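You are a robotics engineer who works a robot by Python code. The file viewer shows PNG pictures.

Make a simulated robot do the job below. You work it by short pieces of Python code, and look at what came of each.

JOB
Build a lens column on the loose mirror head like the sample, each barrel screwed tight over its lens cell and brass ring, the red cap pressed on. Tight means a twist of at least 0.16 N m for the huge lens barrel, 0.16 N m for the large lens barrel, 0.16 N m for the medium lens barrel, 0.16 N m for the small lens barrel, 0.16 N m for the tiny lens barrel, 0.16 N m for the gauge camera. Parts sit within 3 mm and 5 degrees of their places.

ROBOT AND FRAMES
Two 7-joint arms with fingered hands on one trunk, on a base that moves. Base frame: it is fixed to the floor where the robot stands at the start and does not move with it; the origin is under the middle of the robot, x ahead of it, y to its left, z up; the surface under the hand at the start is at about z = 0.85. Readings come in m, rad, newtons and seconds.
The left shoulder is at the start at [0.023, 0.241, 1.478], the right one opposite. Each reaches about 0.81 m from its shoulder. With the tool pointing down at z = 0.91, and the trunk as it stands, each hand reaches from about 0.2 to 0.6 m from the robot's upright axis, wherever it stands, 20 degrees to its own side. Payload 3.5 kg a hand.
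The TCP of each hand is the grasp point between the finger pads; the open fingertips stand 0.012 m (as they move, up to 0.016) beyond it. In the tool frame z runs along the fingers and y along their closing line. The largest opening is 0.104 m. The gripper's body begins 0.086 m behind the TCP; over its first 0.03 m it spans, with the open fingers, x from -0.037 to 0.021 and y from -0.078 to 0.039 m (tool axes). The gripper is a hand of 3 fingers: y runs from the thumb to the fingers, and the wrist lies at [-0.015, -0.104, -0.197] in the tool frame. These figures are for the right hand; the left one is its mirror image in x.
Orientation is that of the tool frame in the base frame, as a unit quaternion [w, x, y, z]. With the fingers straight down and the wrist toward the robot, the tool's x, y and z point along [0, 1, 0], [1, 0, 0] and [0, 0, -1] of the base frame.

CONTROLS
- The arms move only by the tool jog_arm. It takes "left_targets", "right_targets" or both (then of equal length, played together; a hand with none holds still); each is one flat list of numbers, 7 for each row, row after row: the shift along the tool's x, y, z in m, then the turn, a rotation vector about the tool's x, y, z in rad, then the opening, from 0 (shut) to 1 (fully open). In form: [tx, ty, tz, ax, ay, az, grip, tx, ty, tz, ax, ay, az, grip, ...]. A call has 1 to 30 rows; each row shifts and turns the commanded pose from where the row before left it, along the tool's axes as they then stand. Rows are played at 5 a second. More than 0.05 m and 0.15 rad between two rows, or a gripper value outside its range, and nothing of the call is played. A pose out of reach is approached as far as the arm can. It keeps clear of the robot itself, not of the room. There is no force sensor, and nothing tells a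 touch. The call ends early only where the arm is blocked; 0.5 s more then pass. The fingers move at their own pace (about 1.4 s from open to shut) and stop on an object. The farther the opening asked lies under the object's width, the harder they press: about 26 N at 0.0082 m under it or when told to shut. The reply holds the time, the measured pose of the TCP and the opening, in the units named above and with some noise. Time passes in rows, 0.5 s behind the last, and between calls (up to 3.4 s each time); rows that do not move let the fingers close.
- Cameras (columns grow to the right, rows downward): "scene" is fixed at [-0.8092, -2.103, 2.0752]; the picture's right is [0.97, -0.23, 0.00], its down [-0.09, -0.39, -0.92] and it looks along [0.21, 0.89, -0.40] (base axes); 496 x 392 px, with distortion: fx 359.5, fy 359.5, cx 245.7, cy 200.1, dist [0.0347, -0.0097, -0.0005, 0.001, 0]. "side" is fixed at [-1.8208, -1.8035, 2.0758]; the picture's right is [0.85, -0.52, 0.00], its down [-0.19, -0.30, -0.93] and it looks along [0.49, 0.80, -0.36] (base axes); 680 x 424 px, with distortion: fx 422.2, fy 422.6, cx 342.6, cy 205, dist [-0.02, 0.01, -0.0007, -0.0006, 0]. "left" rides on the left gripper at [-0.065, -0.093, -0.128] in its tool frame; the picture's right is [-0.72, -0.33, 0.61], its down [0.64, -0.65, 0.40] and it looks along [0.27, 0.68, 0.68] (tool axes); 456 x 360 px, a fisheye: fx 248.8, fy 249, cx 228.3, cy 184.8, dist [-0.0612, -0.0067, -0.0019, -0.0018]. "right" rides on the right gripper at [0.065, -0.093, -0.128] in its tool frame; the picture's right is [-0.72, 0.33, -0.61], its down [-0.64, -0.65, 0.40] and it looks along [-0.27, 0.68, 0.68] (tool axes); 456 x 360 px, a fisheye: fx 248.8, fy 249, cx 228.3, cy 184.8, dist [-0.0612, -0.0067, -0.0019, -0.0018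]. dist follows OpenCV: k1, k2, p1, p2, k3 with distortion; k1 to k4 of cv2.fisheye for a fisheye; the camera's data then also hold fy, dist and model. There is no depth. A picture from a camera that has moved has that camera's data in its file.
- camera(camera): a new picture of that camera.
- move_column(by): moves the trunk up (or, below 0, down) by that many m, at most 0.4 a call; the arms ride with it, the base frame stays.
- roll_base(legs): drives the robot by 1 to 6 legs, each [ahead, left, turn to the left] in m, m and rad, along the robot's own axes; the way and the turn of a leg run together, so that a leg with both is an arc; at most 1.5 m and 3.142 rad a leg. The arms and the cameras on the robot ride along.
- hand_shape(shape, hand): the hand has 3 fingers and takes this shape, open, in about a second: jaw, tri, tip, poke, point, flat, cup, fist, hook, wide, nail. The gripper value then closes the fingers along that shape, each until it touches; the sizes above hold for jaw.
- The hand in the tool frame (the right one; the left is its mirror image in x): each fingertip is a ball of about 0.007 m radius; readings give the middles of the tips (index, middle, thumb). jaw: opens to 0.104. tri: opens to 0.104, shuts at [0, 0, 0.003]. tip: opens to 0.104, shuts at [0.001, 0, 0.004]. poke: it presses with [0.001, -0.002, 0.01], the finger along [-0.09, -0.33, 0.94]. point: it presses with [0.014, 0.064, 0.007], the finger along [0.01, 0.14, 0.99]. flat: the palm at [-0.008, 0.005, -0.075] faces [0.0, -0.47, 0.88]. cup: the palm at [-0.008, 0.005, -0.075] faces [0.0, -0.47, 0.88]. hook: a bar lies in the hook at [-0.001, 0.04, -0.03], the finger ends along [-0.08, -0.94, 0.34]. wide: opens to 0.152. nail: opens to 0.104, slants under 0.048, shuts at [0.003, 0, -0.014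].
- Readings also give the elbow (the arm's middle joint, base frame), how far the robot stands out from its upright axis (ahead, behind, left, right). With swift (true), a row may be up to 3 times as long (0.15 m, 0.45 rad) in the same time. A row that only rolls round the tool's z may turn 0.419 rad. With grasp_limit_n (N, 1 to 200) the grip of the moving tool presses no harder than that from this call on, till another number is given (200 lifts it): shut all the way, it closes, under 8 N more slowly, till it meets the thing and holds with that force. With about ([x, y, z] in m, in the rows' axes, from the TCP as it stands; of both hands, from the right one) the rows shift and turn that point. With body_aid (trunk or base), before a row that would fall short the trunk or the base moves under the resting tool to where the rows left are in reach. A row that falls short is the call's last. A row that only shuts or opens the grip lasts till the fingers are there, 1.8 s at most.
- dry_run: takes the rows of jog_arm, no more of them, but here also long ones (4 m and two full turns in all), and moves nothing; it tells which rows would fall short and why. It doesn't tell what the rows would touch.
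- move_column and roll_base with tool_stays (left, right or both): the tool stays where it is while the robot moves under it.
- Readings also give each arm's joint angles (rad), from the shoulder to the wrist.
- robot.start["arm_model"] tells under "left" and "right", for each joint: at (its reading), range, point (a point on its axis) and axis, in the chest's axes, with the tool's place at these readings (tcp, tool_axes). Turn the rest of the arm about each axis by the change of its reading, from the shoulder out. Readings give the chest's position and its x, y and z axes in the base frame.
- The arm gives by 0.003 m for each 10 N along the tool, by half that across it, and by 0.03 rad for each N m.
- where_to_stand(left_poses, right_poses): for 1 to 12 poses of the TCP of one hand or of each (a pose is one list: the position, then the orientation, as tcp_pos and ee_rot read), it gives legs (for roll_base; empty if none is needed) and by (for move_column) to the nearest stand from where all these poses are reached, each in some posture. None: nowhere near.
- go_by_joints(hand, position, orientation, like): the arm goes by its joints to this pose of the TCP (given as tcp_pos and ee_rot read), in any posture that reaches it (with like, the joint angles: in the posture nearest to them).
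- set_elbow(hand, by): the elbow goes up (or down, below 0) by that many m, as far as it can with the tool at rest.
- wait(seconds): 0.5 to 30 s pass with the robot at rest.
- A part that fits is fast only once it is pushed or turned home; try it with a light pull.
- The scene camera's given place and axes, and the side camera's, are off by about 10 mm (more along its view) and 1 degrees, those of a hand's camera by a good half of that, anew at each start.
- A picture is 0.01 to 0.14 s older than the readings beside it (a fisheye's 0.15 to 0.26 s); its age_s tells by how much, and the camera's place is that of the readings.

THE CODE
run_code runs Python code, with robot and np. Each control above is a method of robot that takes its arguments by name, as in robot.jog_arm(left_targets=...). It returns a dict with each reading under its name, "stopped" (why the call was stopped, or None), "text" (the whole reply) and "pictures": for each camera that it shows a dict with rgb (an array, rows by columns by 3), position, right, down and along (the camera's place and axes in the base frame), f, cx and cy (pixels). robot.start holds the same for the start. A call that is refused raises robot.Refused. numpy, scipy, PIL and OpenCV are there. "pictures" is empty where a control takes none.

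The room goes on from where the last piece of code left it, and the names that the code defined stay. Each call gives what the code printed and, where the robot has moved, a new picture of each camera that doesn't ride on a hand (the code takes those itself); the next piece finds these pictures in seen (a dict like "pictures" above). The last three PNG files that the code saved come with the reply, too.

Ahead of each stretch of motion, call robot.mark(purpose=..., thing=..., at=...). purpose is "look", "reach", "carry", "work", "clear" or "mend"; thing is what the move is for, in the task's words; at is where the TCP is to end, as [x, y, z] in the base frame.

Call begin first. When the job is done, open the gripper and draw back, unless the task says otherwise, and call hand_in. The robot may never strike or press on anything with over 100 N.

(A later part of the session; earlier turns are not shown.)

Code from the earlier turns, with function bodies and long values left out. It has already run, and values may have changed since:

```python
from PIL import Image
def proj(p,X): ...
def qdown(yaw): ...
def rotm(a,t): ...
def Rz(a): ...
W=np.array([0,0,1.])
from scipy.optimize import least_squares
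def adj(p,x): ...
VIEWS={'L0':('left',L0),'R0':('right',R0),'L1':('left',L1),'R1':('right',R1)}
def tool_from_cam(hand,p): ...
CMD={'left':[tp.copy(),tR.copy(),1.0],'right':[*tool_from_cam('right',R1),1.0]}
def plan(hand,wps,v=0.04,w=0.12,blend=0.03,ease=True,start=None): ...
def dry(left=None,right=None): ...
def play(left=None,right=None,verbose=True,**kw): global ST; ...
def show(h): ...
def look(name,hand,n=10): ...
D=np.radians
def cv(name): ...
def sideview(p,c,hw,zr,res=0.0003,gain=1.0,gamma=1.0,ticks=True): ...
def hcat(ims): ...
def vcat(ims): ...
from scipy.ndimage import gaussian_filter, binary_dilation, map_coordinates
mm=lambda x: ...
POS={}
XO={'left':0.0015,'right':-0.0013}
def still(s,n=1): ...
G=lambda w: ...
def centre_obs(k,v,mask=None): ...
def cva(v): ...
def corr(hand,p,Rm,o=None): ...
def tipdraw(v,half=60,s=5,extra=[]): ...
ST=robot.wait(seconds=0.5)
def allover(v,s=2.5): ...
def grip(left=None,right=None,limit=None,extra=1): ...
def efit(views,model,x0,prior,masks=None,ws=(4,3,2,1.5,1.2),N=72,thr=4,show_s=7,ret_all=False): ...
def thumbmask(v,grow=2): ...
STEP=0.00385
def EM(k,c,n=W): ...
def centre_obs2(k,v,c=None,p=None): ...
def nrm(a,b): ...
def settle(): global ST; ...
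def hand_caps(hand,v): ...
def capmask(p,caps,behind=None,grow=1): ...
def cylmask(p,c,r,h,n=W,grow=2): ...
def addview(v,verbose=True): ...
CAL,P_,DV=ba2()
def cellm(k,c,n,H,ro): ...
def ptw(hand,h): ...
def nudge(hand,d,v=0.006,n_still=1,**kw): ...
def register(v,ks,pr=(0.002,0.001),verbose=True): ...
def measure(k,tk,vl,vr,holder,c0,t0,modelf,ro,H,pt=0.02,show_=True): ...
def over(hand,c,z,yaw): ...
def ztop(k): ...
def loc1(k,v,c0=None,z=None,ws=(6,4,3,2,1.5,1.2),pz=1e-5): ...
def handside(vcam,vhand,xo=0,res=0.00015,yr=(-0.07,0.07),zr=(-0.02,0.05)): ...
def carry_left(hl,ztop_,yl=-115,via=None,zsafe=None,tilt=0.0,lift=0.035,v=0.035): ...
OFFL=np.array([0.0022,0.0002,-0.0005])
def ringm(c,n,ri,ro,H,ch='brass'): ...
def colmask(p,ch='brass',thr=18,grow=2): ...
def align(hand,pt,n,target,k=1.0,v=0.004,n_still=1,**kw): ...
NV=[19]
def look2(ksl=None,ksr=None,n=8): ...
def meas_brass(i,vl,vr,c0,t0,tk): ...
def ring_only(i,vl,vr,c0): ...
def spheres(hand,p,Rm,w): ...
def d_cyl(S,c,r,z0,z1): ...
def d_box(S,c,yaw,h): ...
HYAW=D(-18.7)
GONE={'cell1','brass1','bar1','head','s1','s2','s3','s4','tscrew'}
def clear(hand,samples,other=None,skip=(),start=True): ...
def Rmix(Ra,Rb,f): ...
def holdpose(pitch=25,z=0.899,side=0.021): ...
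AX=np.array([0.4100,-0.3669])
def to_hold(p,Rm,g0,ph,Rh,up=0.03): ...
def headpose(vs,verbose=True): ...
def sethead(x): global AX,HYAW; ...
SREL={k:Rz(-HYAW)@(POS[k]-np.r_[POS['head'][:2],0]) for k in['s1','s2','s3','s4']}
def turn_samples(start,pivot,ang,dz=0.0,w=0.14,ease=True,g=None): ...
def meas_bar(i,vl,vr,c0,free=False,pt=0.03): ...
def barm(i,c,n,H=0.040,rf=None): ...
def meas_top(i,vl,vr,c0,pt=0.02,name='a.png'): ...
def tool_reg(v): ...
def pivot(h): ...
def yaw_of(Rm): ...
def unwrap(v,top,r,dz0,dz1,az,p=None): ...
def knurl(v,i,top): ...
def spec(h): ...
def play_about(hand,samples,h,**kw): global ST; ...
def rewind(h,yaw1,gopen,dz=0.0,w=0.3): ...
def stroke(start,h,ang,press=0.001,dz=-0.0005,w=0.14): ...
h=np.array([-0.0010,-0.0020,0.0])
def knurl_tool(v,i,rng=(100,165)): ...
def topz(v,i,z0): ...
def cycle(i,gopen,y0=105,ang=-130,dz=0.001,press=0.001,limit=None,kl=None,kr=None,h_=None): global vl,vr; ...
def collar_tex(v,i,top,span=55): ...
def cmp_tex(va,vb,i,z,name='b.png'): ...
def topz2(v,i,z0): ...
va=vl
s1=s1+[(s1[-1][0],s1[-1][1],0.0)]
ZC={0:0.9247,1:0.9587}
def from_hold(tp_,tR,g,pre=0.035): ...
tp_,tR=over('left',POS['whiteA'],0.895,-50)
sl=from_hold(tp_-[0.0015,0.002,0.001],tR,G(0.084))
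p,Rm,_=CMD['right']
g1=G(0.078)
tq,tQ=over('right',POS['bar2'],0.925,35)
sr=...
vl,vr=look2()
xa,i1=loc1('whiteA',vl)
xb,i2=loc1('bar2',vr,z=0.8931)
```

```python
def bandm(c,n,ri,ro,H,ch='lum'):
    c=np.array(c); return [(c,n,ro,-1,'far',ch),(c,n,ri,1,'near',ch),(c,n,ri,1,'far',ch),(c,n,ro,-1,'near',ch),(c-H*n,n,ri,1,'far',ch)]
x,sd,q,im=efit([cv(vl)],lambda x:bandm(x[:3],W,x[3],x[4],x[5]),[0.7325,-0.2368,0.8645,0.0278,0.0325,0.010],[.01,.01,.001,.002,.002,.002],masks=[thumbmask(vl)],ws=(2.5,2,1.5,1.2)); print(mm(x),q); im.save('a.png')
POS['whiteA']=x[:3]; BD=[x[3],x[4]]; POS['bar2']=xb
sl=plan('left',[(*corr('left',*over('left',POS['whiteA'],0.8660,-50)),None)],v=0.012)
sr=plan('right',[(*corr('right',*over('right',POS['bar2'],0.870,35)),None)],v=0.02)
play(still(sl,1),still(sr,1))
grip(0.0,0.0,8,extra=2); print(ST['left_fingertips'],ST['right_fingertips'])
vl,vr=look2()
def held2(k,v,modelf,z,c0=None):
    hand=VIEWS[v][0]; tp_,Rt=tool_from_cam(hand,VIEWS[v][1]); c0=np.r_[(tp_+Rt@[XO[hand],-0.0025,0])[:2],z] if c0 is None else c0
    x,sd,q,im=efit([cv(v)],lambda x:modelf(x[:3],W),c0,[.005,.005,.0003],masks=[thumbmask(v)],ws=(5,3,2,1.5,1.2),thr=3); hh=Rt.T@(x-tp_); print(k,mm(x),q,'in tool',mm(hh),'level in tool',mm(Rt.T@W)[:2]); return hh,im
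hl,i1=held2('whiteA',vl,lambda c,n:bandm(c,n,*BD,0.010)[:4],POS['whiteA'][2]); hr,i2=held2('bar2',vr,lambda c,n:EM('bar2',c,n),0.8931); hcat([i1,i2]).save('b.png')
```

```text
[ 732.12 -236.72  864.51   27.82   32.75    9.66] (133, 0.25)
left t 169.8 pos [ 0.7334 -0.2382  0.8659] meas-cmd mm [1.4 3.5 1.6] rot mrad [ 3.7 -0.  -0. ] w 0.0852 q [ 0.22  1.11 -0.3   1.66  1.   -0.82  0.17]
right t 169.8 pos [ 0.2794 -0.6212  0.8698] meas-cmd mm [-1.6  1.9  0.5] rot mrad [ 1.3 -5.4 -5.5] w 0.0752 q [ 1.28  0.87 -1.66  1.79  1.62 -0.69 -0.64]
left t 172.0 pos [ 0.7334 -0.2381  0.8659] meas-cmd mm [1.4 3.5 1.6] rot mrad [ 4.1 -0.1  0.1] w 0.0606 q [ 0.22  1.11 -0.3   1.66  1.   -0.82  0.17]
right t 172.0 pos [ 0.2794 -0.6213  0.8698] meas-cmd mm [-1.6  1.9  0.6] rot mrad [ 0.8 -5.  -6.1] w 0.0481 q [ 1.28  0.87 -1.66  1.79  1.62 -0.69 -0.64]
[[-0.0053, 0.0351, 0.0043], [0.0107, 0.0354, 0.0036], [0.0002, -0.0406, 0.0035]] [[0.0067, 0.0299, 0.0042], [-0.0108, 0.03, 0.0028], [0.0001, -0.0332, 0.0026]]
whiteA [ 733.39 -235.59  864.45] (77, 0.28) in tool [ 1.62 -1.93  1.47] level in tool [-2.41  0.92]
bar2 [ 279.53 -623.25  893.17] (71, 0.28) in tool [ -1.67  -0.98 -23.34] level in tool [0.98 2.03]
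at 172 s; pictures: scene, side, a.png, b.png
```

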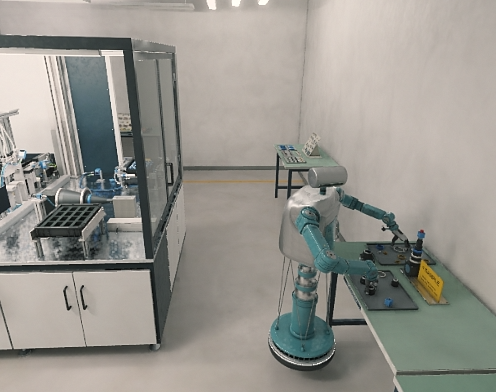

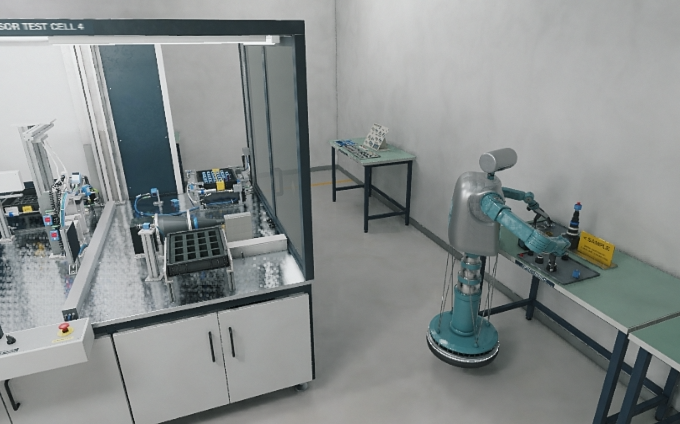

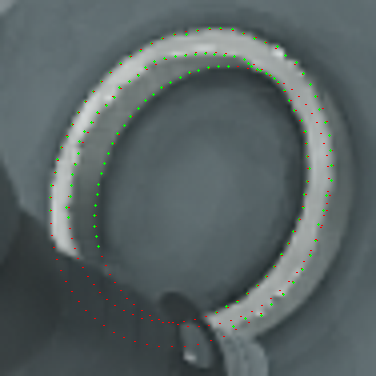

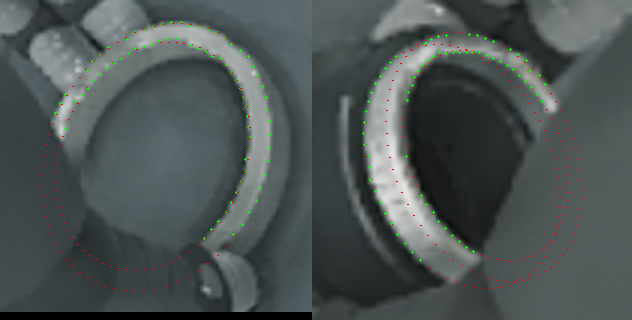

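```python
GONE|={'whiteA','bar2'}
def lift_check(hands=('left',),dz=0.011):
    w0={h_:ST[h_+'_width'] for h_ in hands}
    play(**{h_:plan(h_,[(CMD[h_][0]+[0,0,dz],None,None)],v=0.004,ease=False) for h_ in hands},verbose=False)
    ok=all(abs(ST[h_+'_width']-w0[h_])<0.003 for h_ in hands); print('lifted',ok,{h_:(w0[h_],ST[h_+'_width']) for h_ in hands}); return ok
def carry_left(hl,ztop_,yl=-115,tilt=0.0,lift=0.03,v=0.035,via=None):
    p=CMD['left'][0]; Rw=qdown(D(yl))@rotm([1,0,0],tilt)
    tc=np.r_[AX,ztop_]-Rw@hl-OFFL; zs=tc[2]+0.026; y0=yaw_of(CMD['left'][1])
    via=np.array([0.535,-0.34,zs]) if via is None else np.r_[via,zs]
    wps=[(p+[0,0,lift],None,None),(via,qdown(D(yl*0.7+y0*0.3)),None),(np.r_[tc[:2],zs],Rw,None),(tc+[0,0,0.004],Rw,None)]
    s=plan('left',wps,v=v,blend=0.018); return s+[(tc,Rw,s[-1][2])]
OFFL=np.array([0.0008,0.0006,-0.0005])
def obs_right(z,lift=0.06):
    p=CMD['right'][0]; return plan('right',[(p+[0,0,lift],None,None),([0.325,-0.525,z],qdown(D(5)),None)],v=0.03)
robot.mark(purpose='carry',thing='white band for the huge lens barrel',at=[float(AX[0]),float(AX[1]),0.952])
if lift_check(('left','right')):
    sl=carry_left(hl,0.9600+0.010); sr=obs_right(0.995)
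    clear('left',sl,sr); clear('right',sr,sl); dry(sl,sr)
    play(still(sl,1),still(sr,1),verbose=False); settle(); show('left'); show('right')
    vl,vr=look2(); allover(vl).save('b.png'); allover(vr).save('c.png')
```

```text
lifted True {'left': (0.0606, 0.0606), 'right': (0.0481, 0.0478)}
left rows 15 wrist 0.267..0.430 column 4@15 tray 9@0 cell4 27@0 cube 39@15 brass2 48@3 blue 50@0 cell2 54@0
right rows 8 wrist 0.303..0.406 tray 14@0 bar3 27@0
dry every row is in reach
dry every row is in reach
left t 177.2 pos [ 0.4069 -0.3685  0.9719] meas-cmd mm [ 0.7  0.8 -0. ] rot mrad [ 3.1 -0.   0.9] w 0.0581 q [ 0.61  0.84 -0.68  2.37  1.16 -1.34 -0.1 ]
right t 177.2 pos [ 0.3252 -0.5242  0.9967] meas-cmd mm [0.2 0.8 1.7] rot mrad [ 6.  -5.5 -1.7] w 0.0467 q [ 1.46  0.7  -1.56  2.25  0.93 -1.09  0.8 ]
at 177 s; pictures: scene, side, b.png, c.png
```

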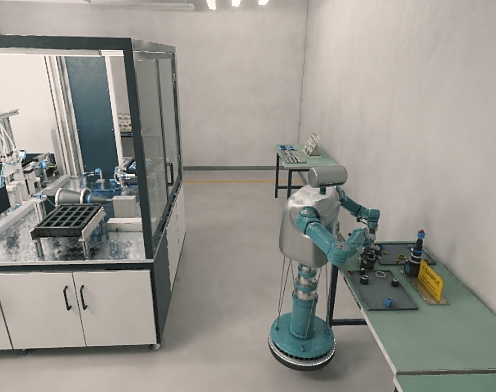

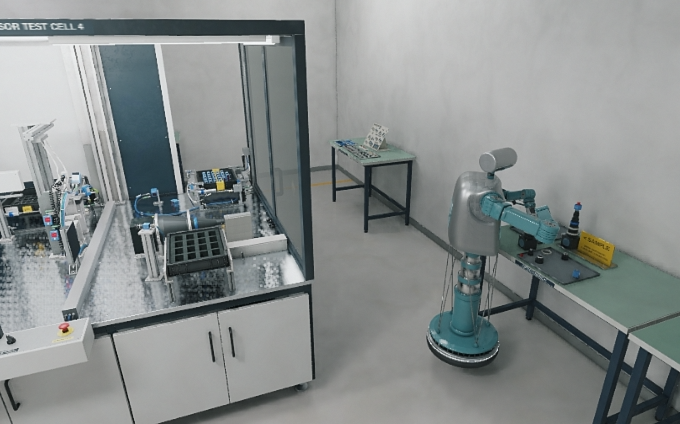

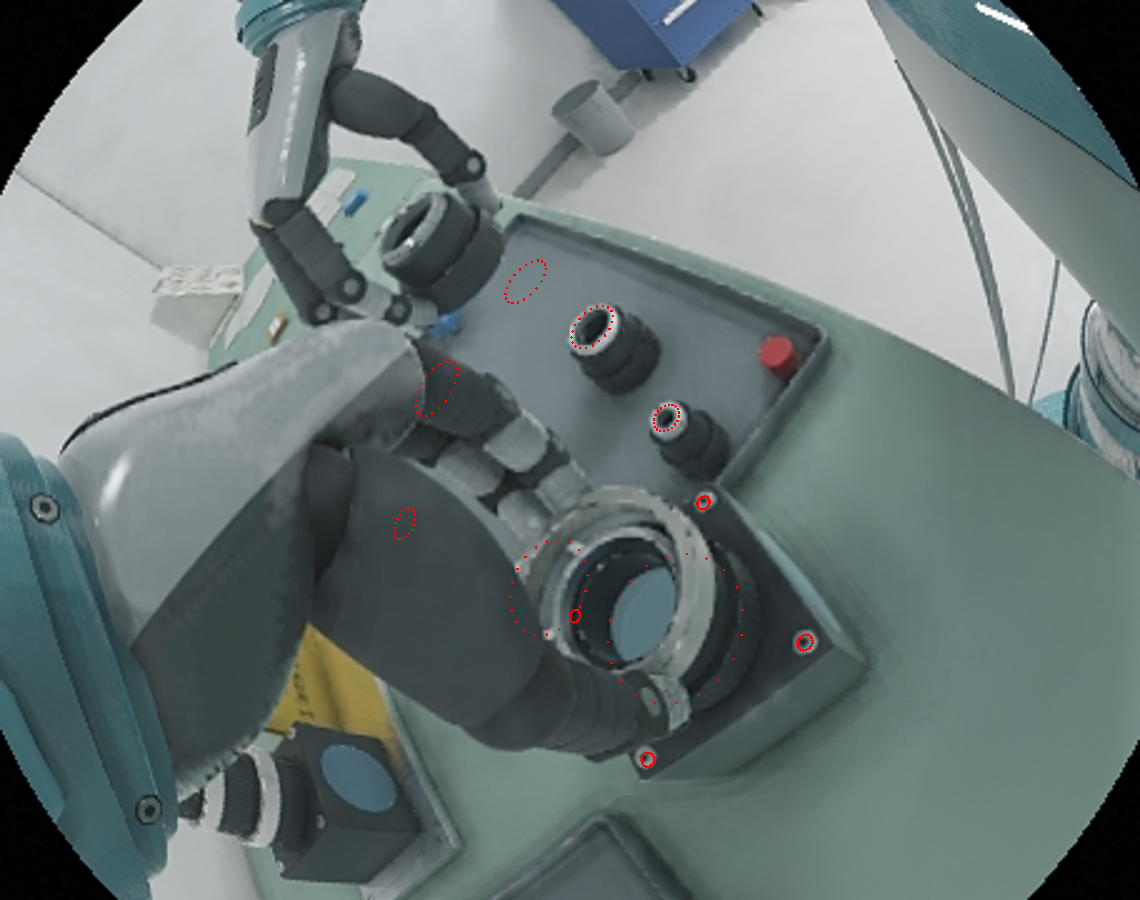

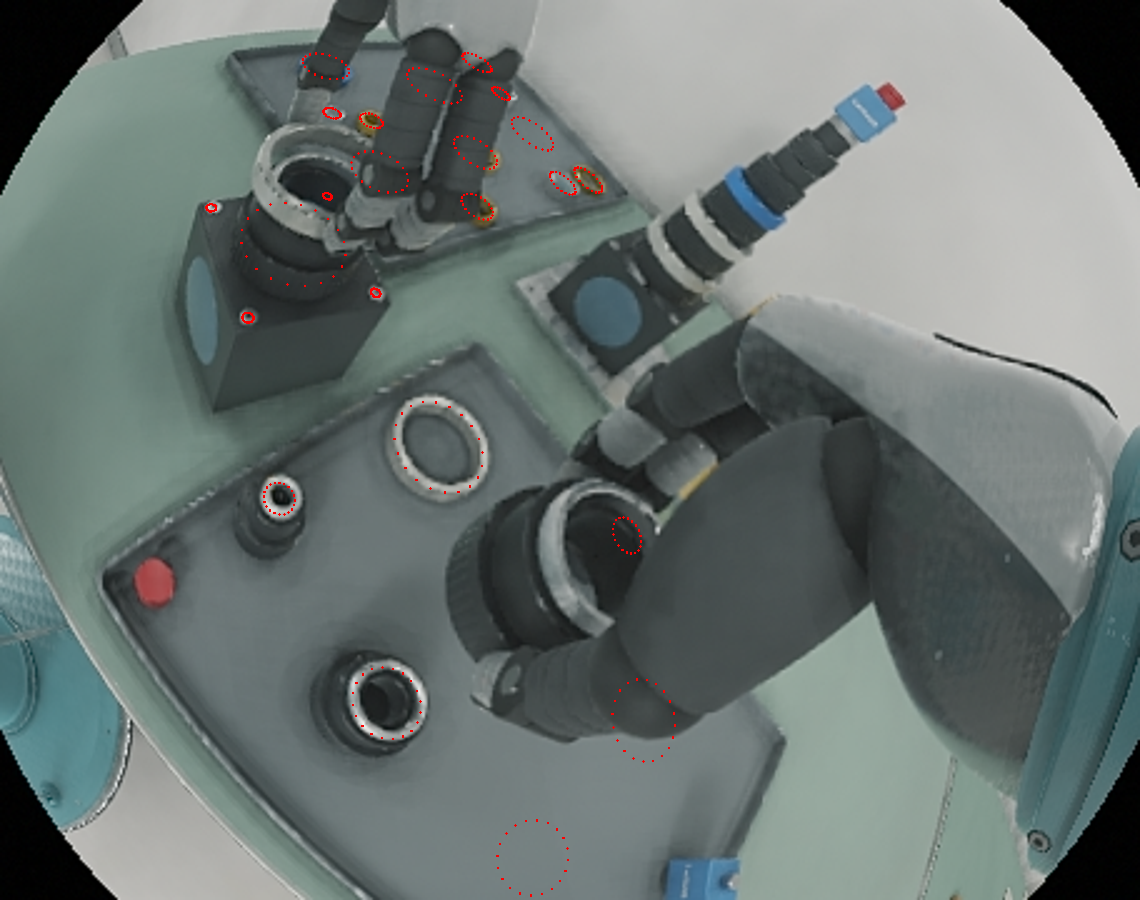

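```python
def joint(specs,pr=(0.003,0.001),free=True,verbose=True):
    obs=[]
    for j,(v,ks) in enumerate(specs):
        DV.pop(v,None)
        for k in ks:
            try: obs.append((j,k,(centre_obs if k[0]=='s' else centre_obs2)(k,v)[0]))
            except Exception as e: print('skip',v,k)
    ps=[cv(v) for v,_ in specs]; n=len(specs); x0=np.r_[AX,HYAW]; ph_=np.array([.003,.003,.05]) if free else np.array([1e-5,1e-5,1e-4])
    def f(x):
        q=[adj(p,x[3+6*j:9+6*j]) for j,p in enumerate(ps)]
        r=[(proj(q[j],np.r_[x[:2],0]+Rz(x[2])@SREL[k] if k[0]=='s' else POS[k])-uv)/0.15 for j,k,uv in obs]
        return np.concatenate(r+[(x[:3]-x0)/ph_,(x[3:].reshape(-1,6)/np.array([pr[0]]*3+[pr[1]]*3)).ravel()])
    s=least_squares(f,np.r_[x0,np.zeros(6*n)],x_scale=1e-3,loss='soft_l1',f_scale=1.5)
    s=least_squares(f,s.x,x_scale=1e-3,loss='cauchy',f_scale=2.5)
    for j,(v,_) in enumerate(specs): DV[v]=s.x[3+6*j:9+6*j]
    if free: sethead(s.x[:3])
    bad=['%s:%s %.1f'%(specs[j][0],k,np.hypot(*s.fun[2*i:2*i+2])*0.15) for i,(j,k,uv) in enumerate(obs) if np.hypot(*s.fun[2*i:2*i+2])*0.15>0.5]
    if verbose: print('head',mm(AX),np.degrees(HYAW).round(2),'adj',[mm(DV[v]).round(1).tolist() for v,_ in specs],'outliers',bad)
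KL=['s1','s3','s4','bar3','bar5']; KR=['s2','s3','s4','bar3','bar5','whiteB','brass3']
joint([(vl,KL),(vr,KR)])
def meas_band(i,vl,vr,c0,holder='left',ch='lum',name='a.png',edges=(0,3,1,2)):
    d=STEP*(i-1); ps=[cva(vl),cva(vr)]; hv=vl if holder=='left' else vr; caps=hand_caps(holder,hv)
    mk=[thumbmask(v)|(capmask(p,caps,c0,grow=2) if v!=hv else False) for v,p in zip((vl,vr),ps)]
    def f(x):
        c=x[:3]; n=nrm(x[3],x[4]); m=ringm(c,n,BD[0]-d,BD[1]-d,0.010,ch); return m[:3] if ch=='lum' else m
    x,sd,q,im=efit(ps,f,[*c0,0,0],[.004,.004,.004,.05,.05],masks=mk,ws=(3,2,1.5,1.2),thr=3); n=nrm(x[3],x[4]); bot=x[:3]-0.010*n
    print('band top',mm(x[:3]),'tilt',mm(x[3:]),q,'bottom-AX',mm(bot[:2]-AX)); im.save(name); return bot,n
bot,n=meas_band(1,vl,vr,ptw('left',hl))
```

```text
head [ 408.31 -368.25] -21.95 adj [[0.6, 1.6, 0.1, -0.0, -0.1, -0.8], [1.4, 2.4, -1.0, -1.1, -0.5, -0.2]] outliers []
band top [ 408.62 -367.53  969.8 ] tilt [-2.36  0.06] (113, 0.18) bottom-AX [0.33 0.72]
at 177 s; pictures: a.png
```

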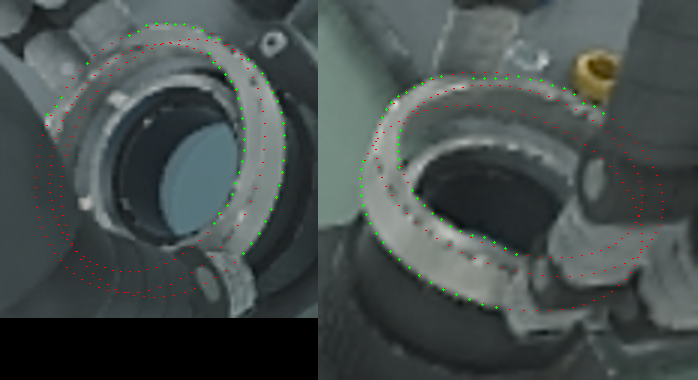

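```python
def servo(hand,bot,n,target,measf,tol=0.00045,maxit=3,k=0.8):
    for it in range(maxit):
        align(hand,bot,n,target(),k=k); settle()
        bot,n=measf(target()); e=np.hypot(*(bot-target())[:2])
        if e<tol: return bot,n,True
    return bot,n,False
def mf(t):
    global vl,vr
    vl,vr=look2(); joint([(vl,KL),(vr,KR)],free=False,verbose=False); return meas_band(1,vl,vr,t+[0,0,0.010])
bot,n,ok=servo('left',bot,n,lambda:np.r_[AX,0.9552],mf,maxit=2)
if ok:
    align('left',bot,n,np.r_[AX,0.9405],k=0,v=0.004); settle(); show('left'); bot,n=mf(np.r_[AX,0.9405])
```

```text
band top [ 409.03 -367.81  965.  ] tilt [-8.19  9.21] (114, 0.23) bottom-AX [0.81 0.35]
band top [ 408.47 -368.41  965.39] tilt [-2.48  9.56] (116, 0.26) bottom-AX [ 0.19 -0.26]
left t 181.2 pos [ 0.4051 -0.37    0.9518] meas-cmd mm [ 0.1  0.2 -0.9] rot mrad [ 7.4 -1.1  0.3] w 0.0591 q [ 0.57  0.83 -0.71  2.34  1.12 -1.31 -0.12]
band top [ 408.04 -367.87  951.13] tilt [-48.72 -26.13] (105, 0.32) bottom-AX [0.21 0.63]
at 181 s; pictures: scene, side, a.png
```

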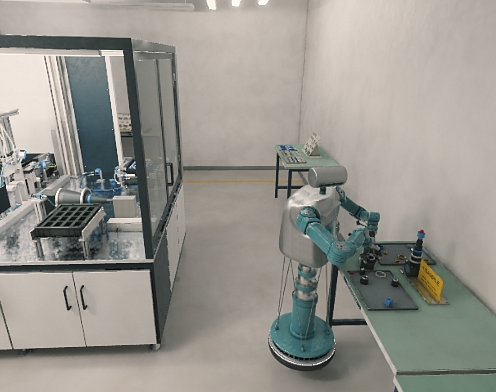

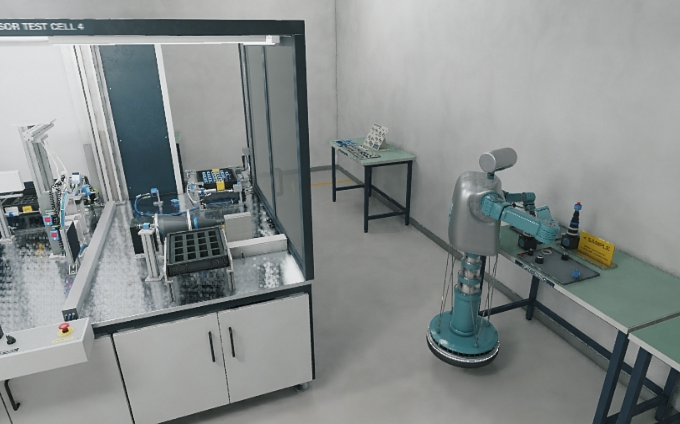

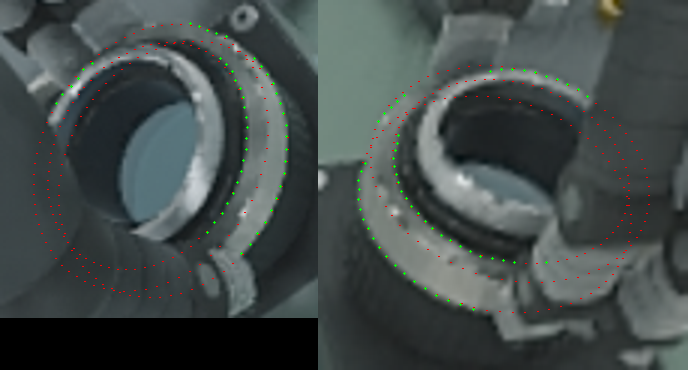

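```python
COL=[(0.033,0.92,0.951),(0.0272,0.92,0.959)]
def leave_left(k,yaw,gopen,gpre,zh=0.895,up=None,via=(0.56,-0.33)):
    p,Rm,g=CMD['left']; tp_,tR=over('left',POS[k],zh,yaw); tp_=tp_-[0.0008,0.002,0.001]
    ztop_=max(c[2] for c in COL); z1=max(p[2]+0.02,ztop_+0.03) if up is None else p[2]+up; y0=yaw_of(Rm)
    s=plan('left',[(np.r_[p[:2],z1+0.008],None,gopen),(np.r_[via,max(0.965,z1-0.02)],qdown(D(y0*0.65+yaw*0.35)),gpre),(tp_+[-0.012,0,0.035],qdown(D(yaw*0.95+y0*0.05)),gpre),(tp_,tR,gpre)],start=(p,Rm,gopen),blend=0.02)
    return [(p,Rm,gopen)]+s
sl=leave_left('cell2',-15,G(0.080),G(0.058)); clear('left',sl,[CMD['right']],start=False); dry(sl)
robot.mark(purpose='reach',thing='lens cell for the large lens barrel',at=[0.8335,-0.216,0.869])
play(still(sl,1),verbose=False); settle(); show('left')
vl,vr=look2(); joint([(vr,['s2','s3','s4','bar3','bar5','whiteB','brass3','brass2','brass4','brass5'])])
x,im=loc1('cell2',vl,z=0.8683); POS['cell2']=x
p=cva(vr); y,sd,q,i2=efit([p],lambda x:EM('bar1',x[:3]),np.r_[AX,0.9587],[.0002,.0002,.005]); print('collar',mm(y),q)
hcat([im,i2,sideview(p,AX,0.05,(0.89,0.99),0.00025,gamma=.6)]).save('a.png')
```

```text
left rows 18 wrist 0.270..0.484 column 3@0 cell2 17@17 cube 21@0 tray 28@17 cell4 45@17
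dry every row is in reach
left t 186.7 pos [ 0.8361 -0.2182  0.897 ] meas-cmd mm [2.  2.3 3. ] rot mrad [ 3.3 -1.1  0.9] w 0.0582 q [ 0.54  0.95 -0.33  1.38  0.62 -1.09  0.62]
head [ 407.99 -368.51] -21.87 adj [[1.8, 1.8, -0.3, -1.2, -0.7, -0.4]] outliers ['R53:s3 0.7']
cell2 L53 [ 834.16 -215.02  868.3 ] (52, 0.34)
collar [ 408.95 -367.77  958.2 ] (144, 0.15)
at 187 s; pictures: scene, side, a.png
```

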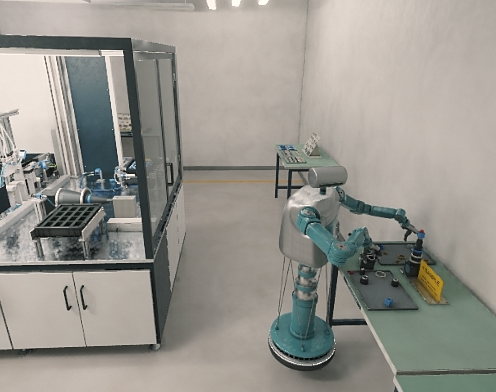

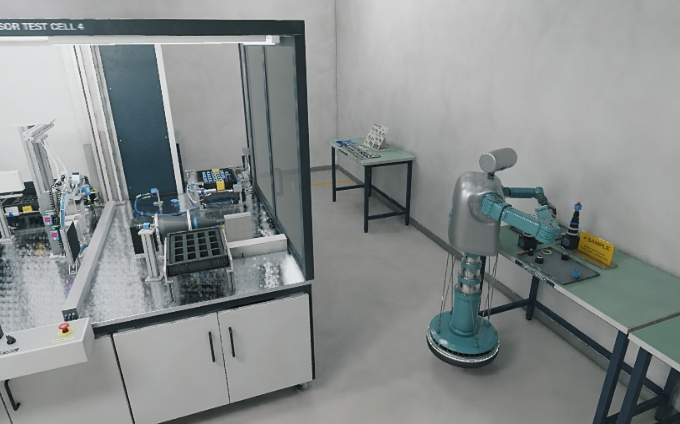

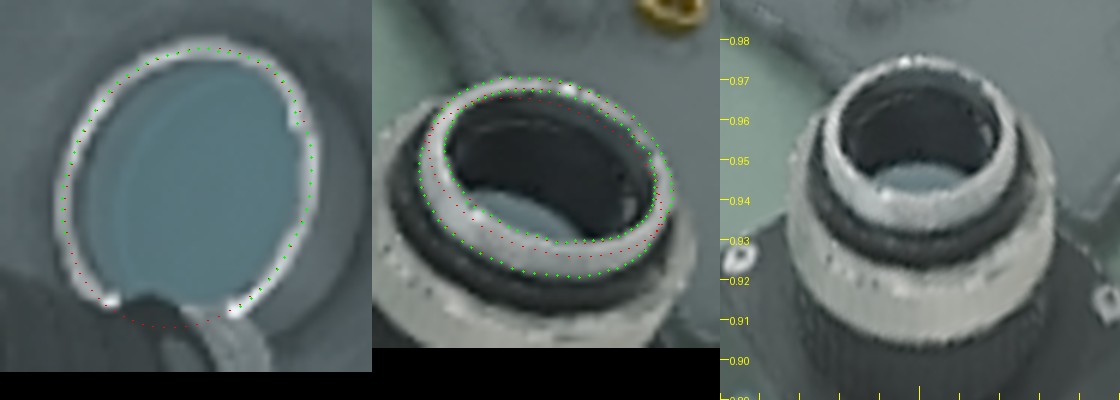

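```python
HC=0.0137
def meas_cell(i,vl,vr,c0,t0,bottom=True,name='a.png'):
    k='cell%d'%i; tk='head' if i==1 else 'bar%d'%(i-1); ro=0.0239-STEP*(i-1)
    ps=[cva(vl),cva(vr)]; mk=[thumbmask(vl),thumbmask(vr)|capmask(ps[1],hand_caps('left',vl),c0,grow=2)]
    x,sd,q,i1=efit(ps,lambda x:cellm(k,x[:3],nrm(x[3],x[4]),HC,ro)[:2 if bottom else 1],[*c0,0,0],[.005,.005,.005,.02,.02],masks=mk); n=nrm(x[3],x[4])
    mk2=[m|cylmask(p,x[:3],ro,HC if bottom else 0.009,n,grow=1) for m,p in zip(mk,ps)]
    y,sd2,q2,i2=efit(ps,lambda x:EM(tk,x[:3]),t0,[.002,.002,.0003],masks=mk2,ws=(3,2,1.5,1.2))
    bot=x[:3]-HC*n; print(k,'top',mm(x[:3]),'tilt',mm(x[3:]),q,'| collar',mm(y),q2,'-AX',mm(y[:2]-AX),'| bottom-collar',mm(bot-y)); vcat([i1,i2]).save(name)
    return bot,n,y
def pick_cell(i,yaw,z=0.8686):
    global vl,vr,hl
    k='cell%d'%i
    play(still(plan('left',[(*corr('left',*over('left',POS[k],z,yaw)),None)],v=0.012),1))
    grip(left=0.0,limit=8,extra=1); print(ST['left_fingertips'])
    NV[0]+=1; vl='L%d'%NV[0]; look(vl,'left'); hl,im=held2(k,vl,lambda c,n:EM(k,c,n),0.8683); im.save('b.png'); GONE.add(k)
pick_cell(2,-15)
robot.mark(purpose='carry',thing='lens cell for the large lens barrel',at=[float(AX[0]),float(AX[1]),0.969])
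if lift_check():
    sl=carry_left(hl,ZC[1]+0.004+HC); clear('left',sl,[CMD['right']])
    play(still(sl,1),verbose=False); settle(); show('left')
    vl,vr=look2(); joint([(vl,KL),(vr,KR)])
    bot,n,y=meas_cell(2,vl,vr,ptw('left',hl),np.r_[AX,ZC[1]])
```

```text
left t 187.8 pos [ 0.8345 -0.2177  0.8672] meas-cmd mm [0.9 2.  1.7] rot mrad [ 4.9 -2.8 -1. ] w 0.0582 q [ 0.51  0.91 -0.34  1.33  0.59 -1.03  0.63]
left t 189.6 pos [ 0.8346 -0.2177  0.8675] meas-cmd mm [1.  2.1 1.9] rot mrad [ 4.9 -3.  -0.8] w 0.0316 q [ 0.51  0.91 -0.34  1.33  0.59 -1.03  0.63]
[[-0.0056, 0.0226, 0.0042], [0.0113, 0.0229, 0.0033], [-0.0004, -0.0256, 0.0028]]
cell2 [ 832.83 -215.38  868.38] (40, 0.31) in tool [ 1.77 -2.27 -0.91] level in tool [1.97 1.47]
lifted True {'left': (0.0316, 0.0311)}
left rows 19 wrist 0.266..0.490 column 5@19 tray 10@0 cell4 33@0 cube 43@19
left t 195.3 pos [ 0.4052 -0.3684  0.9756] meas-cmd mm [ 0.6  2.  -0.4] rot mrad [ 4.1 -1.5 -0.1] w 0.0311 q [ 0.62  0.83 -0.67  2.38  1.16 -1.36 -0.08]
head [ 408.09 -368.37] -22.01 adj [[0.9, 0.1, 0.4, 0.1, -1.1, -1.0], [0.2, 2.2, -0.9, -1.1, -0.2, -0.4]] outliers []
cell2 top [ 407.76 -368.12  975.  ] tilt [-9.02  1.96] (102, 0.28) | collar [ 408.1  -368.16  958.85] (67, 0.16) -AX [0.   0.21] | bottom-collar [-0.21  0.01  2.45]
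at 195 s; pictures: scene, side, b.png, a.png
```

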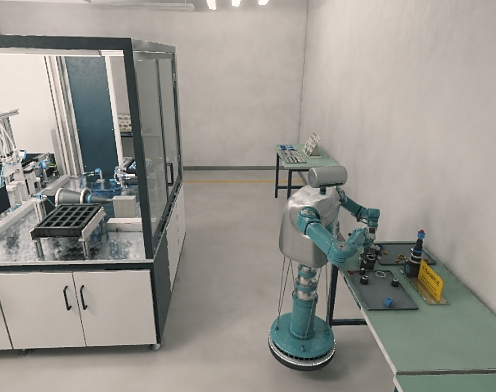

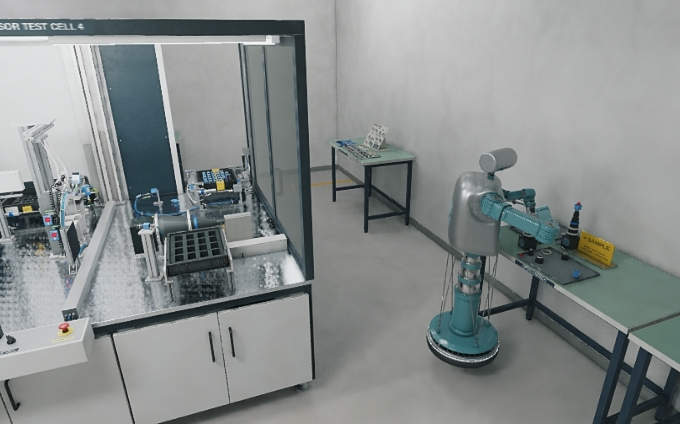

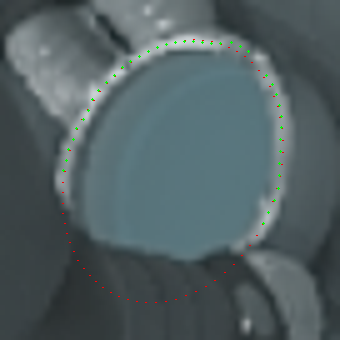

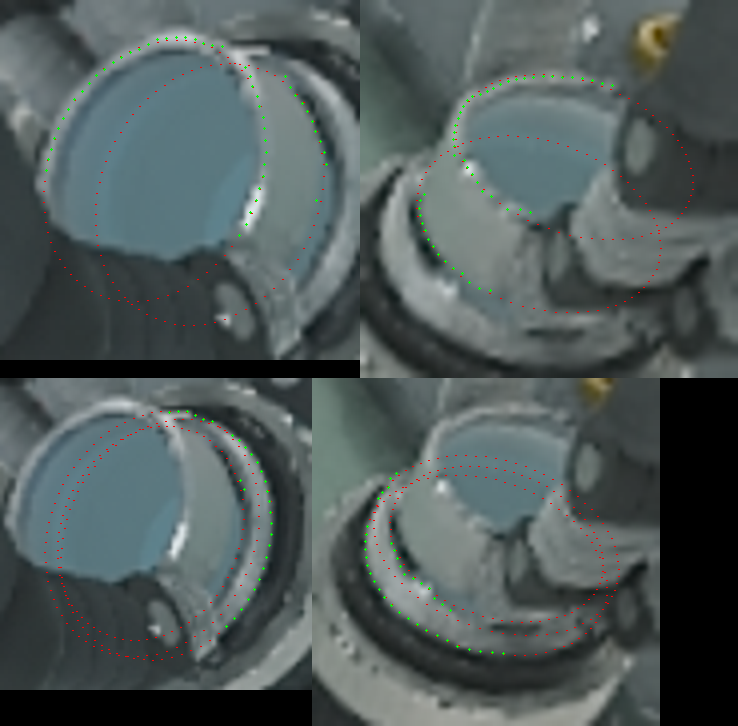

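```python
nudge('left',[0.0002,0,-0.0053],v=0.0025); settle(); show('left')
vl,vr=look2(); joint([(vl,KL),(vr,KR)],verbose=False)
bot,n,y=meas_cell(2,vl,vr,np.r_[AX,0.970],np.r_[AX,ZC[1]],bottom=False)
```

```text
left t 196.6 pos [ 0.4064 -0.3699  0.9696] meas-cmd mm [ 1.6  0.5 -1.1] rot mrad [ 3.7 -5.5 -0.8] w 0.0311 q [ 0.61  0.83 -0.68  2.37  1.15 -1.35 -0.09]
cell2 top [ 407.47 -369.05  969.26] tilt [-58.13  -7.42] (70, 0.21) | collar [ 408.06 -368.17  958.84] (53, 0.3) -AX [-0.16  0.23] | bottom-collar [ 0.21 -0.77 -3.25]
at 197 s; pictures: scene, side, a.png
```

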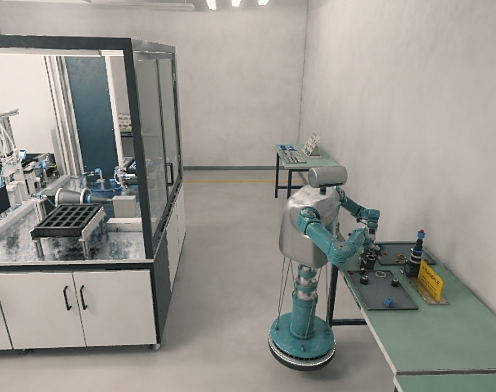

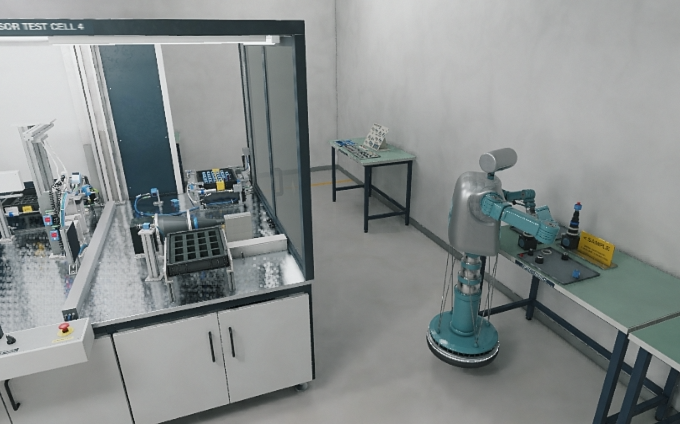

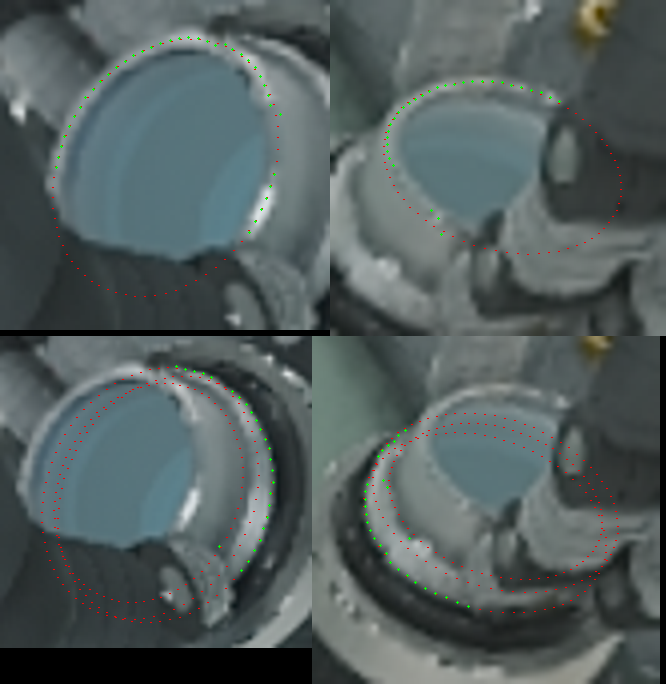

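```python
COL=[(0.033,0.92,0.951),(0.0272,0.92,0.954),(0.024,0.92,0.9675)]
sl=leave_left('brass2',-80,G(0.052),G(0.060),zh=0.882,via=(0.54,-0.335)); clear('left',sl,[CMD['right']],start=False); dry(sl)
robot.mark(purpose='reach',thing='brass ring for the large lens barrel',at=[0.691,-0.3285,0.866])
play(still(sl,1),verbose=False); settle(); show('left')
vl,vr=look2(); joint([(vr,['s2','s3','s4','bar3','bar5','whiteB'])],free=False)
def check_cell(i,v,z):
    p=cva(v); y,sd,q,i2=efit([p],lambda x:EM('cell%d'%i,x[:3],nrm(x[3],x[4])),[*AX,z,0,0],[.0003,.0003,.005,.1,.1]); print('cell',mm(y),q,'expected z',mm(z)); return hcat([i2,sideview(p,AX,0.04,(z-0.06,z+0.03),0.00022,gamma=.6)])
x,im=loc1('brass2',vl,z=0.8625); POS['brass2']=x
hcat([im,check_cell(2,vr,ZC[1]+0.0087)]).save('a.png')
```

```text
left rows 12 wrist 0.267..0.453 column -2@0 brass2 9@11 tray 15@11 cell3 29@11 cube 38@0 brass4 38@11 brass5 56@11
dry every row is in reach
left t 200.9 pos [ 0.6914 -0.3322  0.8797] meas-cmd mm [ 2.8  0.6 -1.3] rot mrad [ 7.1 -7.  -4.4] w 0.0607 q [ 0.54  0.93 -0.48  1.56  1.23 -1.01 -0.42]
head [ 408.22 -368.4 ] -22.0 adj [[1.4, 2.4, -0.9, -1.0, -0.5, -0.3]] outliers []
brass2 L57 [ 691.4  -327.28  862.5 ] (98, 0.33)
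cell [ 4.0829e+02 -3.6881e+02  9.6778e+02  1.4600e+00  4.1000e-01] (72, 0.09) expected z 967.4
at 201 s; pictures: scene, side, a.png
```

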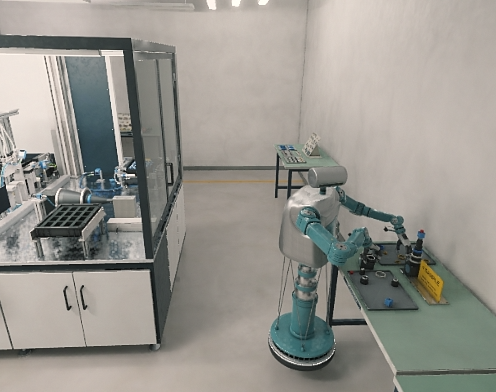

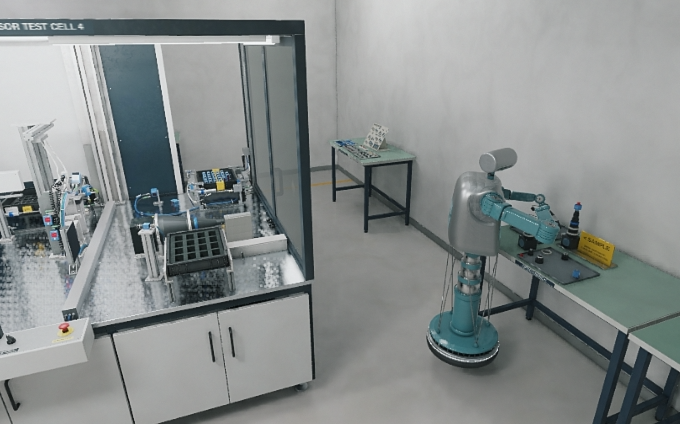

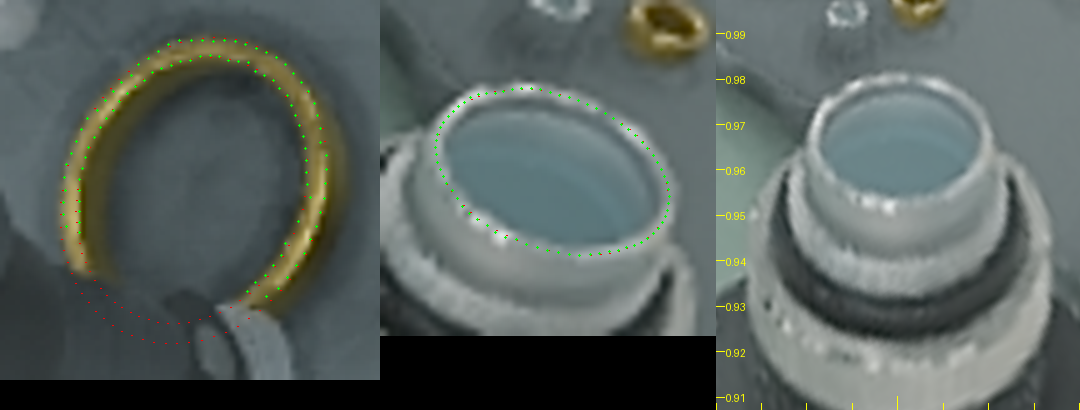

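```python
def pick_ring(k,yaw,zc=0.8625,modelf=None,ztop_=0.8625):
    global vl,hl
    p,Rm=over('left',POS[k],zc,yaw); Rm=Rm@rotm([1,0,0],-0.015); pc,Rc=corr('left',p,Rm)
    s=plan('left',[(pc+[0,0,0.005],Rc,None)],v=0.007,ease=False); g=s[-1][2]
    play(s+[(pc+[0,0,0.0022],Rc,g),(pc,Rc,g),(pc,Rc,g)]); print(ST['left_fingertips'])
    play([(pc,Rc,0.0),(pc,Rc,0.0),(pc+[0,0,0.0011],Rc,0.0),(pc+[0,0,0.0022],Rc,0.0),(pc+[0,0,0.0022],Rc,0.0)],grasp_limit_n=6); print(ST['left_fingertips'])
    NV[0]+=1; vl='L%d'%NV[0]; look(vl,'left'); hl,im=held2(k,vl,modelf or (lambda c,n:EM(k,c,n)),ztop_); hcat([im,tipdraw(vl,50,5)]).save('b.png'); GONE.add(k)
pick_ring('brass2',-80)
ok=lift_check(dz=0.013)
```

```text
left t 202.4 pos [ 0.6881 -0.33    0.8658] meas-cmd mm [1.  0.1 2. ] rot mrad [ 4.2 -6.7  0.6] w 0.0585 q [ 0.5   0.92 -0.47  1.54  1.25 -0.96 -0.45]
[[-0.0062, 0.0366, 0.0045], [0.0116, 0.0361, 0.0036], [-0.0004, -0.038, 0.003]]
left t 203.9 pos [ 0.6885 -0.3279  0.8666] meas-cmd mm [1.4 2.2 0.6] rot mrad [ 4.8 -4.8  2.2] w 0.039 q [ 0.5   0.92 -0.47  1.54  1.25 -0.96 -0.44]
[[-0.0061, 0.0231, 0.0039], [0.0112, 0.0234, 0.0047], [0.0002, -0.0322, 0.0033]]
brass2 [ 689.13 -321.71  863.48] (79, 0.26) in tool [ 1.78 -6.05  3.04] level in tool [-2.49 16.82]
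lifted True {'left': (0.039, 0.0392)}
at 205 s; pictures: scene, side, b.png
```

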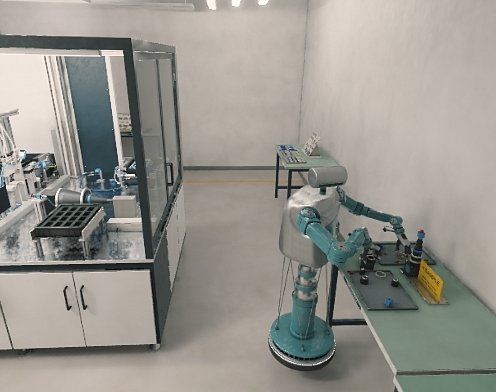

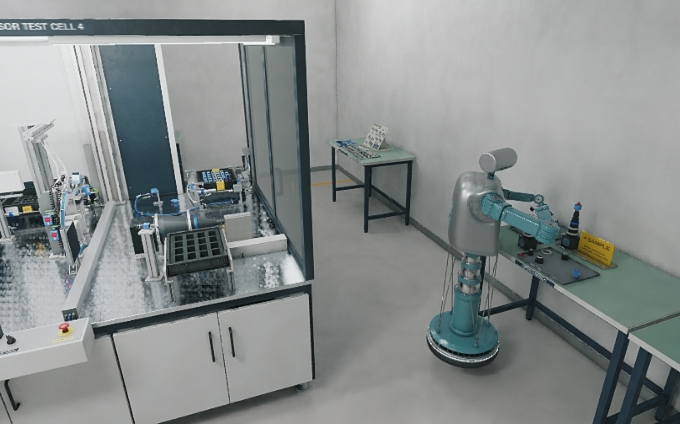

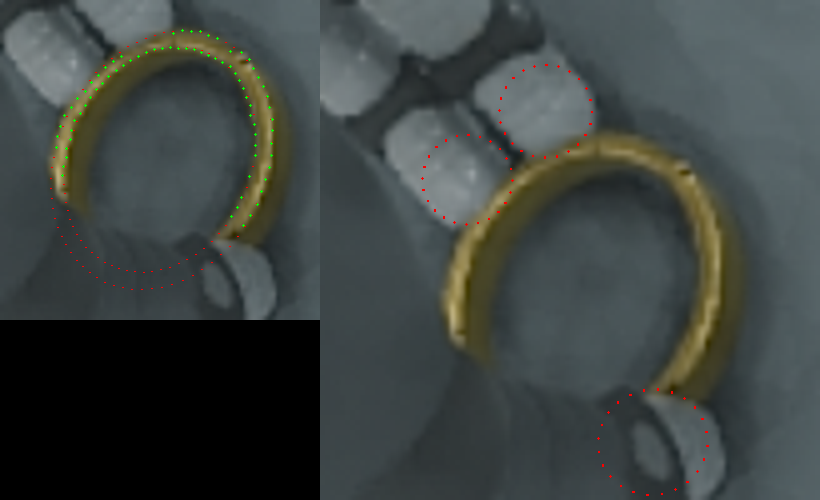

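```python
def recheck(k,modelf=None):
    NV[0]+=1; v='L%d'%NV[0]; look(v,'left'); hh,im=held2(k,v,modelf or (lambda c,n:EM(k,c,n)),None,c0=ptw('left',hl)); print('shift in tool',mm(hh-hl)); return hh,im
h2,im=recheck('brass2'); im.save('b.png')
if np.linalg.norm(h2-hl)<0.0015:
    robot.mark(purpose='carry',thing='brass ring for the large lens barrel',at=[float(AX[0]),float(AX[1]),0.970])
    sl=carry_left(h2,ZC[1]+0.0087+0.004+0.008,tilt=-0.015,lift=0.02,v=0.028); clear('left',sl,[CMD['right']])
    play(still(sl,1),verbose=False); settle(); show('left')
    vl,vr=look2(); joint([(vl,KL),(vr,KR)])
    bot,n,y=meas_brass(2,vl,vr,ptw('left',h2),np.r_[AX,ZC[1]+0.0087],'bar1')
```

```text
brass2 [ 689.88 -322.48  876.79] (76, 0.41) in tool [ 1.66 -5.65  2.87] level in tool [-1.72 16.67]
shift in tool [-0.11  0.4  -0.17]
left rows 16 wrist 0.266..0.452 column 4@16 tray 13@0 cell3 37@0 brass4 37@0 cube 50@16 brass5 58@0
left t 209.3 pos [ 0.4041 -0.3736  0.9818] meas-cmd mm [ 0.6 -0.2 -1.1] rot mrad [ 4.1 -6.   0.2] w 0.039 q [ 0.64  0.83 -0.68  2.38  1.17 -1.35 -0.07]
head [ 408.19 -368.38] -22.09 adj [[1.2, -0.8, 0.9, 0.3, -0.0, -0.9], [1.2, 2.5, -1.0, -1.0, -0.5, -0.2]] outliers []
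ring top [ 408.95 -370.36  977.15] tilt [20.29 -6.37] (160, 0.28) cell [ 408.26 -368.18  967.6 ] (70, 0.15) bottom-target [ 0.53 -2.13  1.56]
at 209 s; pictures: scene, side, b.png, a.png
```

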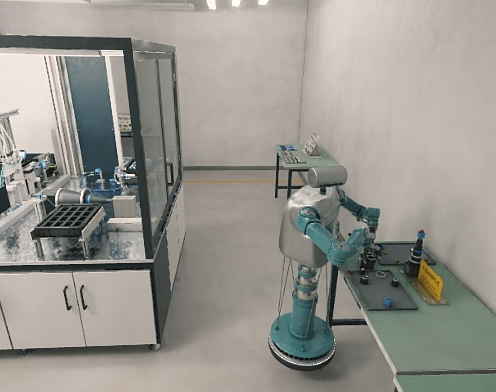

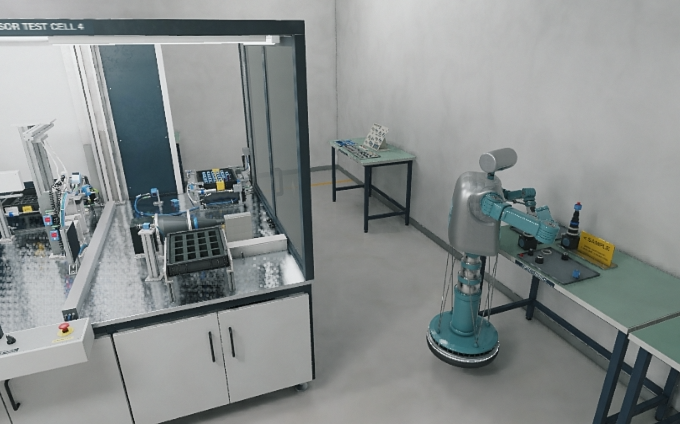

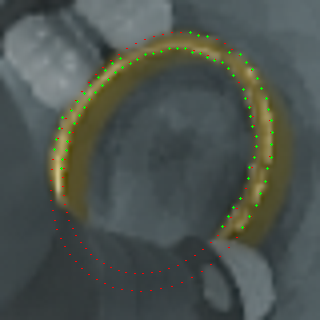

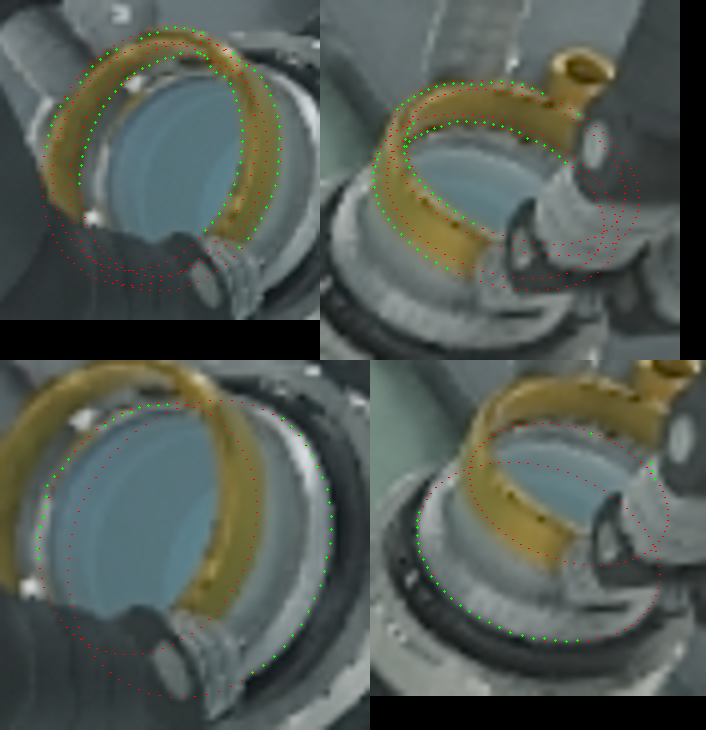

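```python
def place_brass(i,bot,n,y,gap=0.0014):
    global vl,vr
    tk='head' if i==1 else 'bar%d'%(i-1)
    for it in range(3):
        if np.hypot(*(bot-y)[:2])<0.0004 and np.hypot(*n[:2])<0.03: break
        align('left',bot,n,y+[0,0,gap],k=0.7); settle()
        vl,vr=look2(); joint([(vl,KL),(vr,KR)],verbose=False); bot,n,y=meas_brass(i,vl,vr,y+[0,0,0.008+gap],y,tk)
    else:
        if np.hypot(*(bot-y)[:2])>0.0006: print('not aligned'); return None
    e=bot-y; nudge('left',[-0.5*e[0],-0.5*e[1],-e[2]-0.0083],v=0.0025); settle(); show('left')
    vl,vr=look2(); joint([(vl,KL),(vr,KR)],verbose=False); x=ring_only(i,vl,vr,y); print('above seat',mm(x[2]-y[2]+0.0007)); return x
x=place_brass(2,bot,n,y)
```

```text
ring top [ 408.31 -367.51  977.36] tilt [  2.25 -15.62] (161, 0.29) cell [ 408.28 -368.15  967.64] (83, 0.22) bottom-target [0.01 0.77 1.73]
ring top [ 407.73 -367.96  977.4 ] tilt [-16.44  -1.03] (157, 0.23) cell [ 408.14 -368.03  967.4 ] (85, 0.18) bottom-target [-0.28  0.08  2.  ]
left t 213.6 pos [ 0.4038 -0.3701  0.9704] meas-cmd mm [ 0.9  1.8 -1.7] rot mrad [ 7.2 -5.4  0.4] w 0.0399 q [ 0.61  0.84 -0.69  2.39  1.12 -1.32 -0.09]
ring top [ 408.55 -368.2   968.12] tilt [-18.4  -4.2] (115, 0.22)
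above seat 1.42
at 214 s; pictures: scene, side, a.png
```

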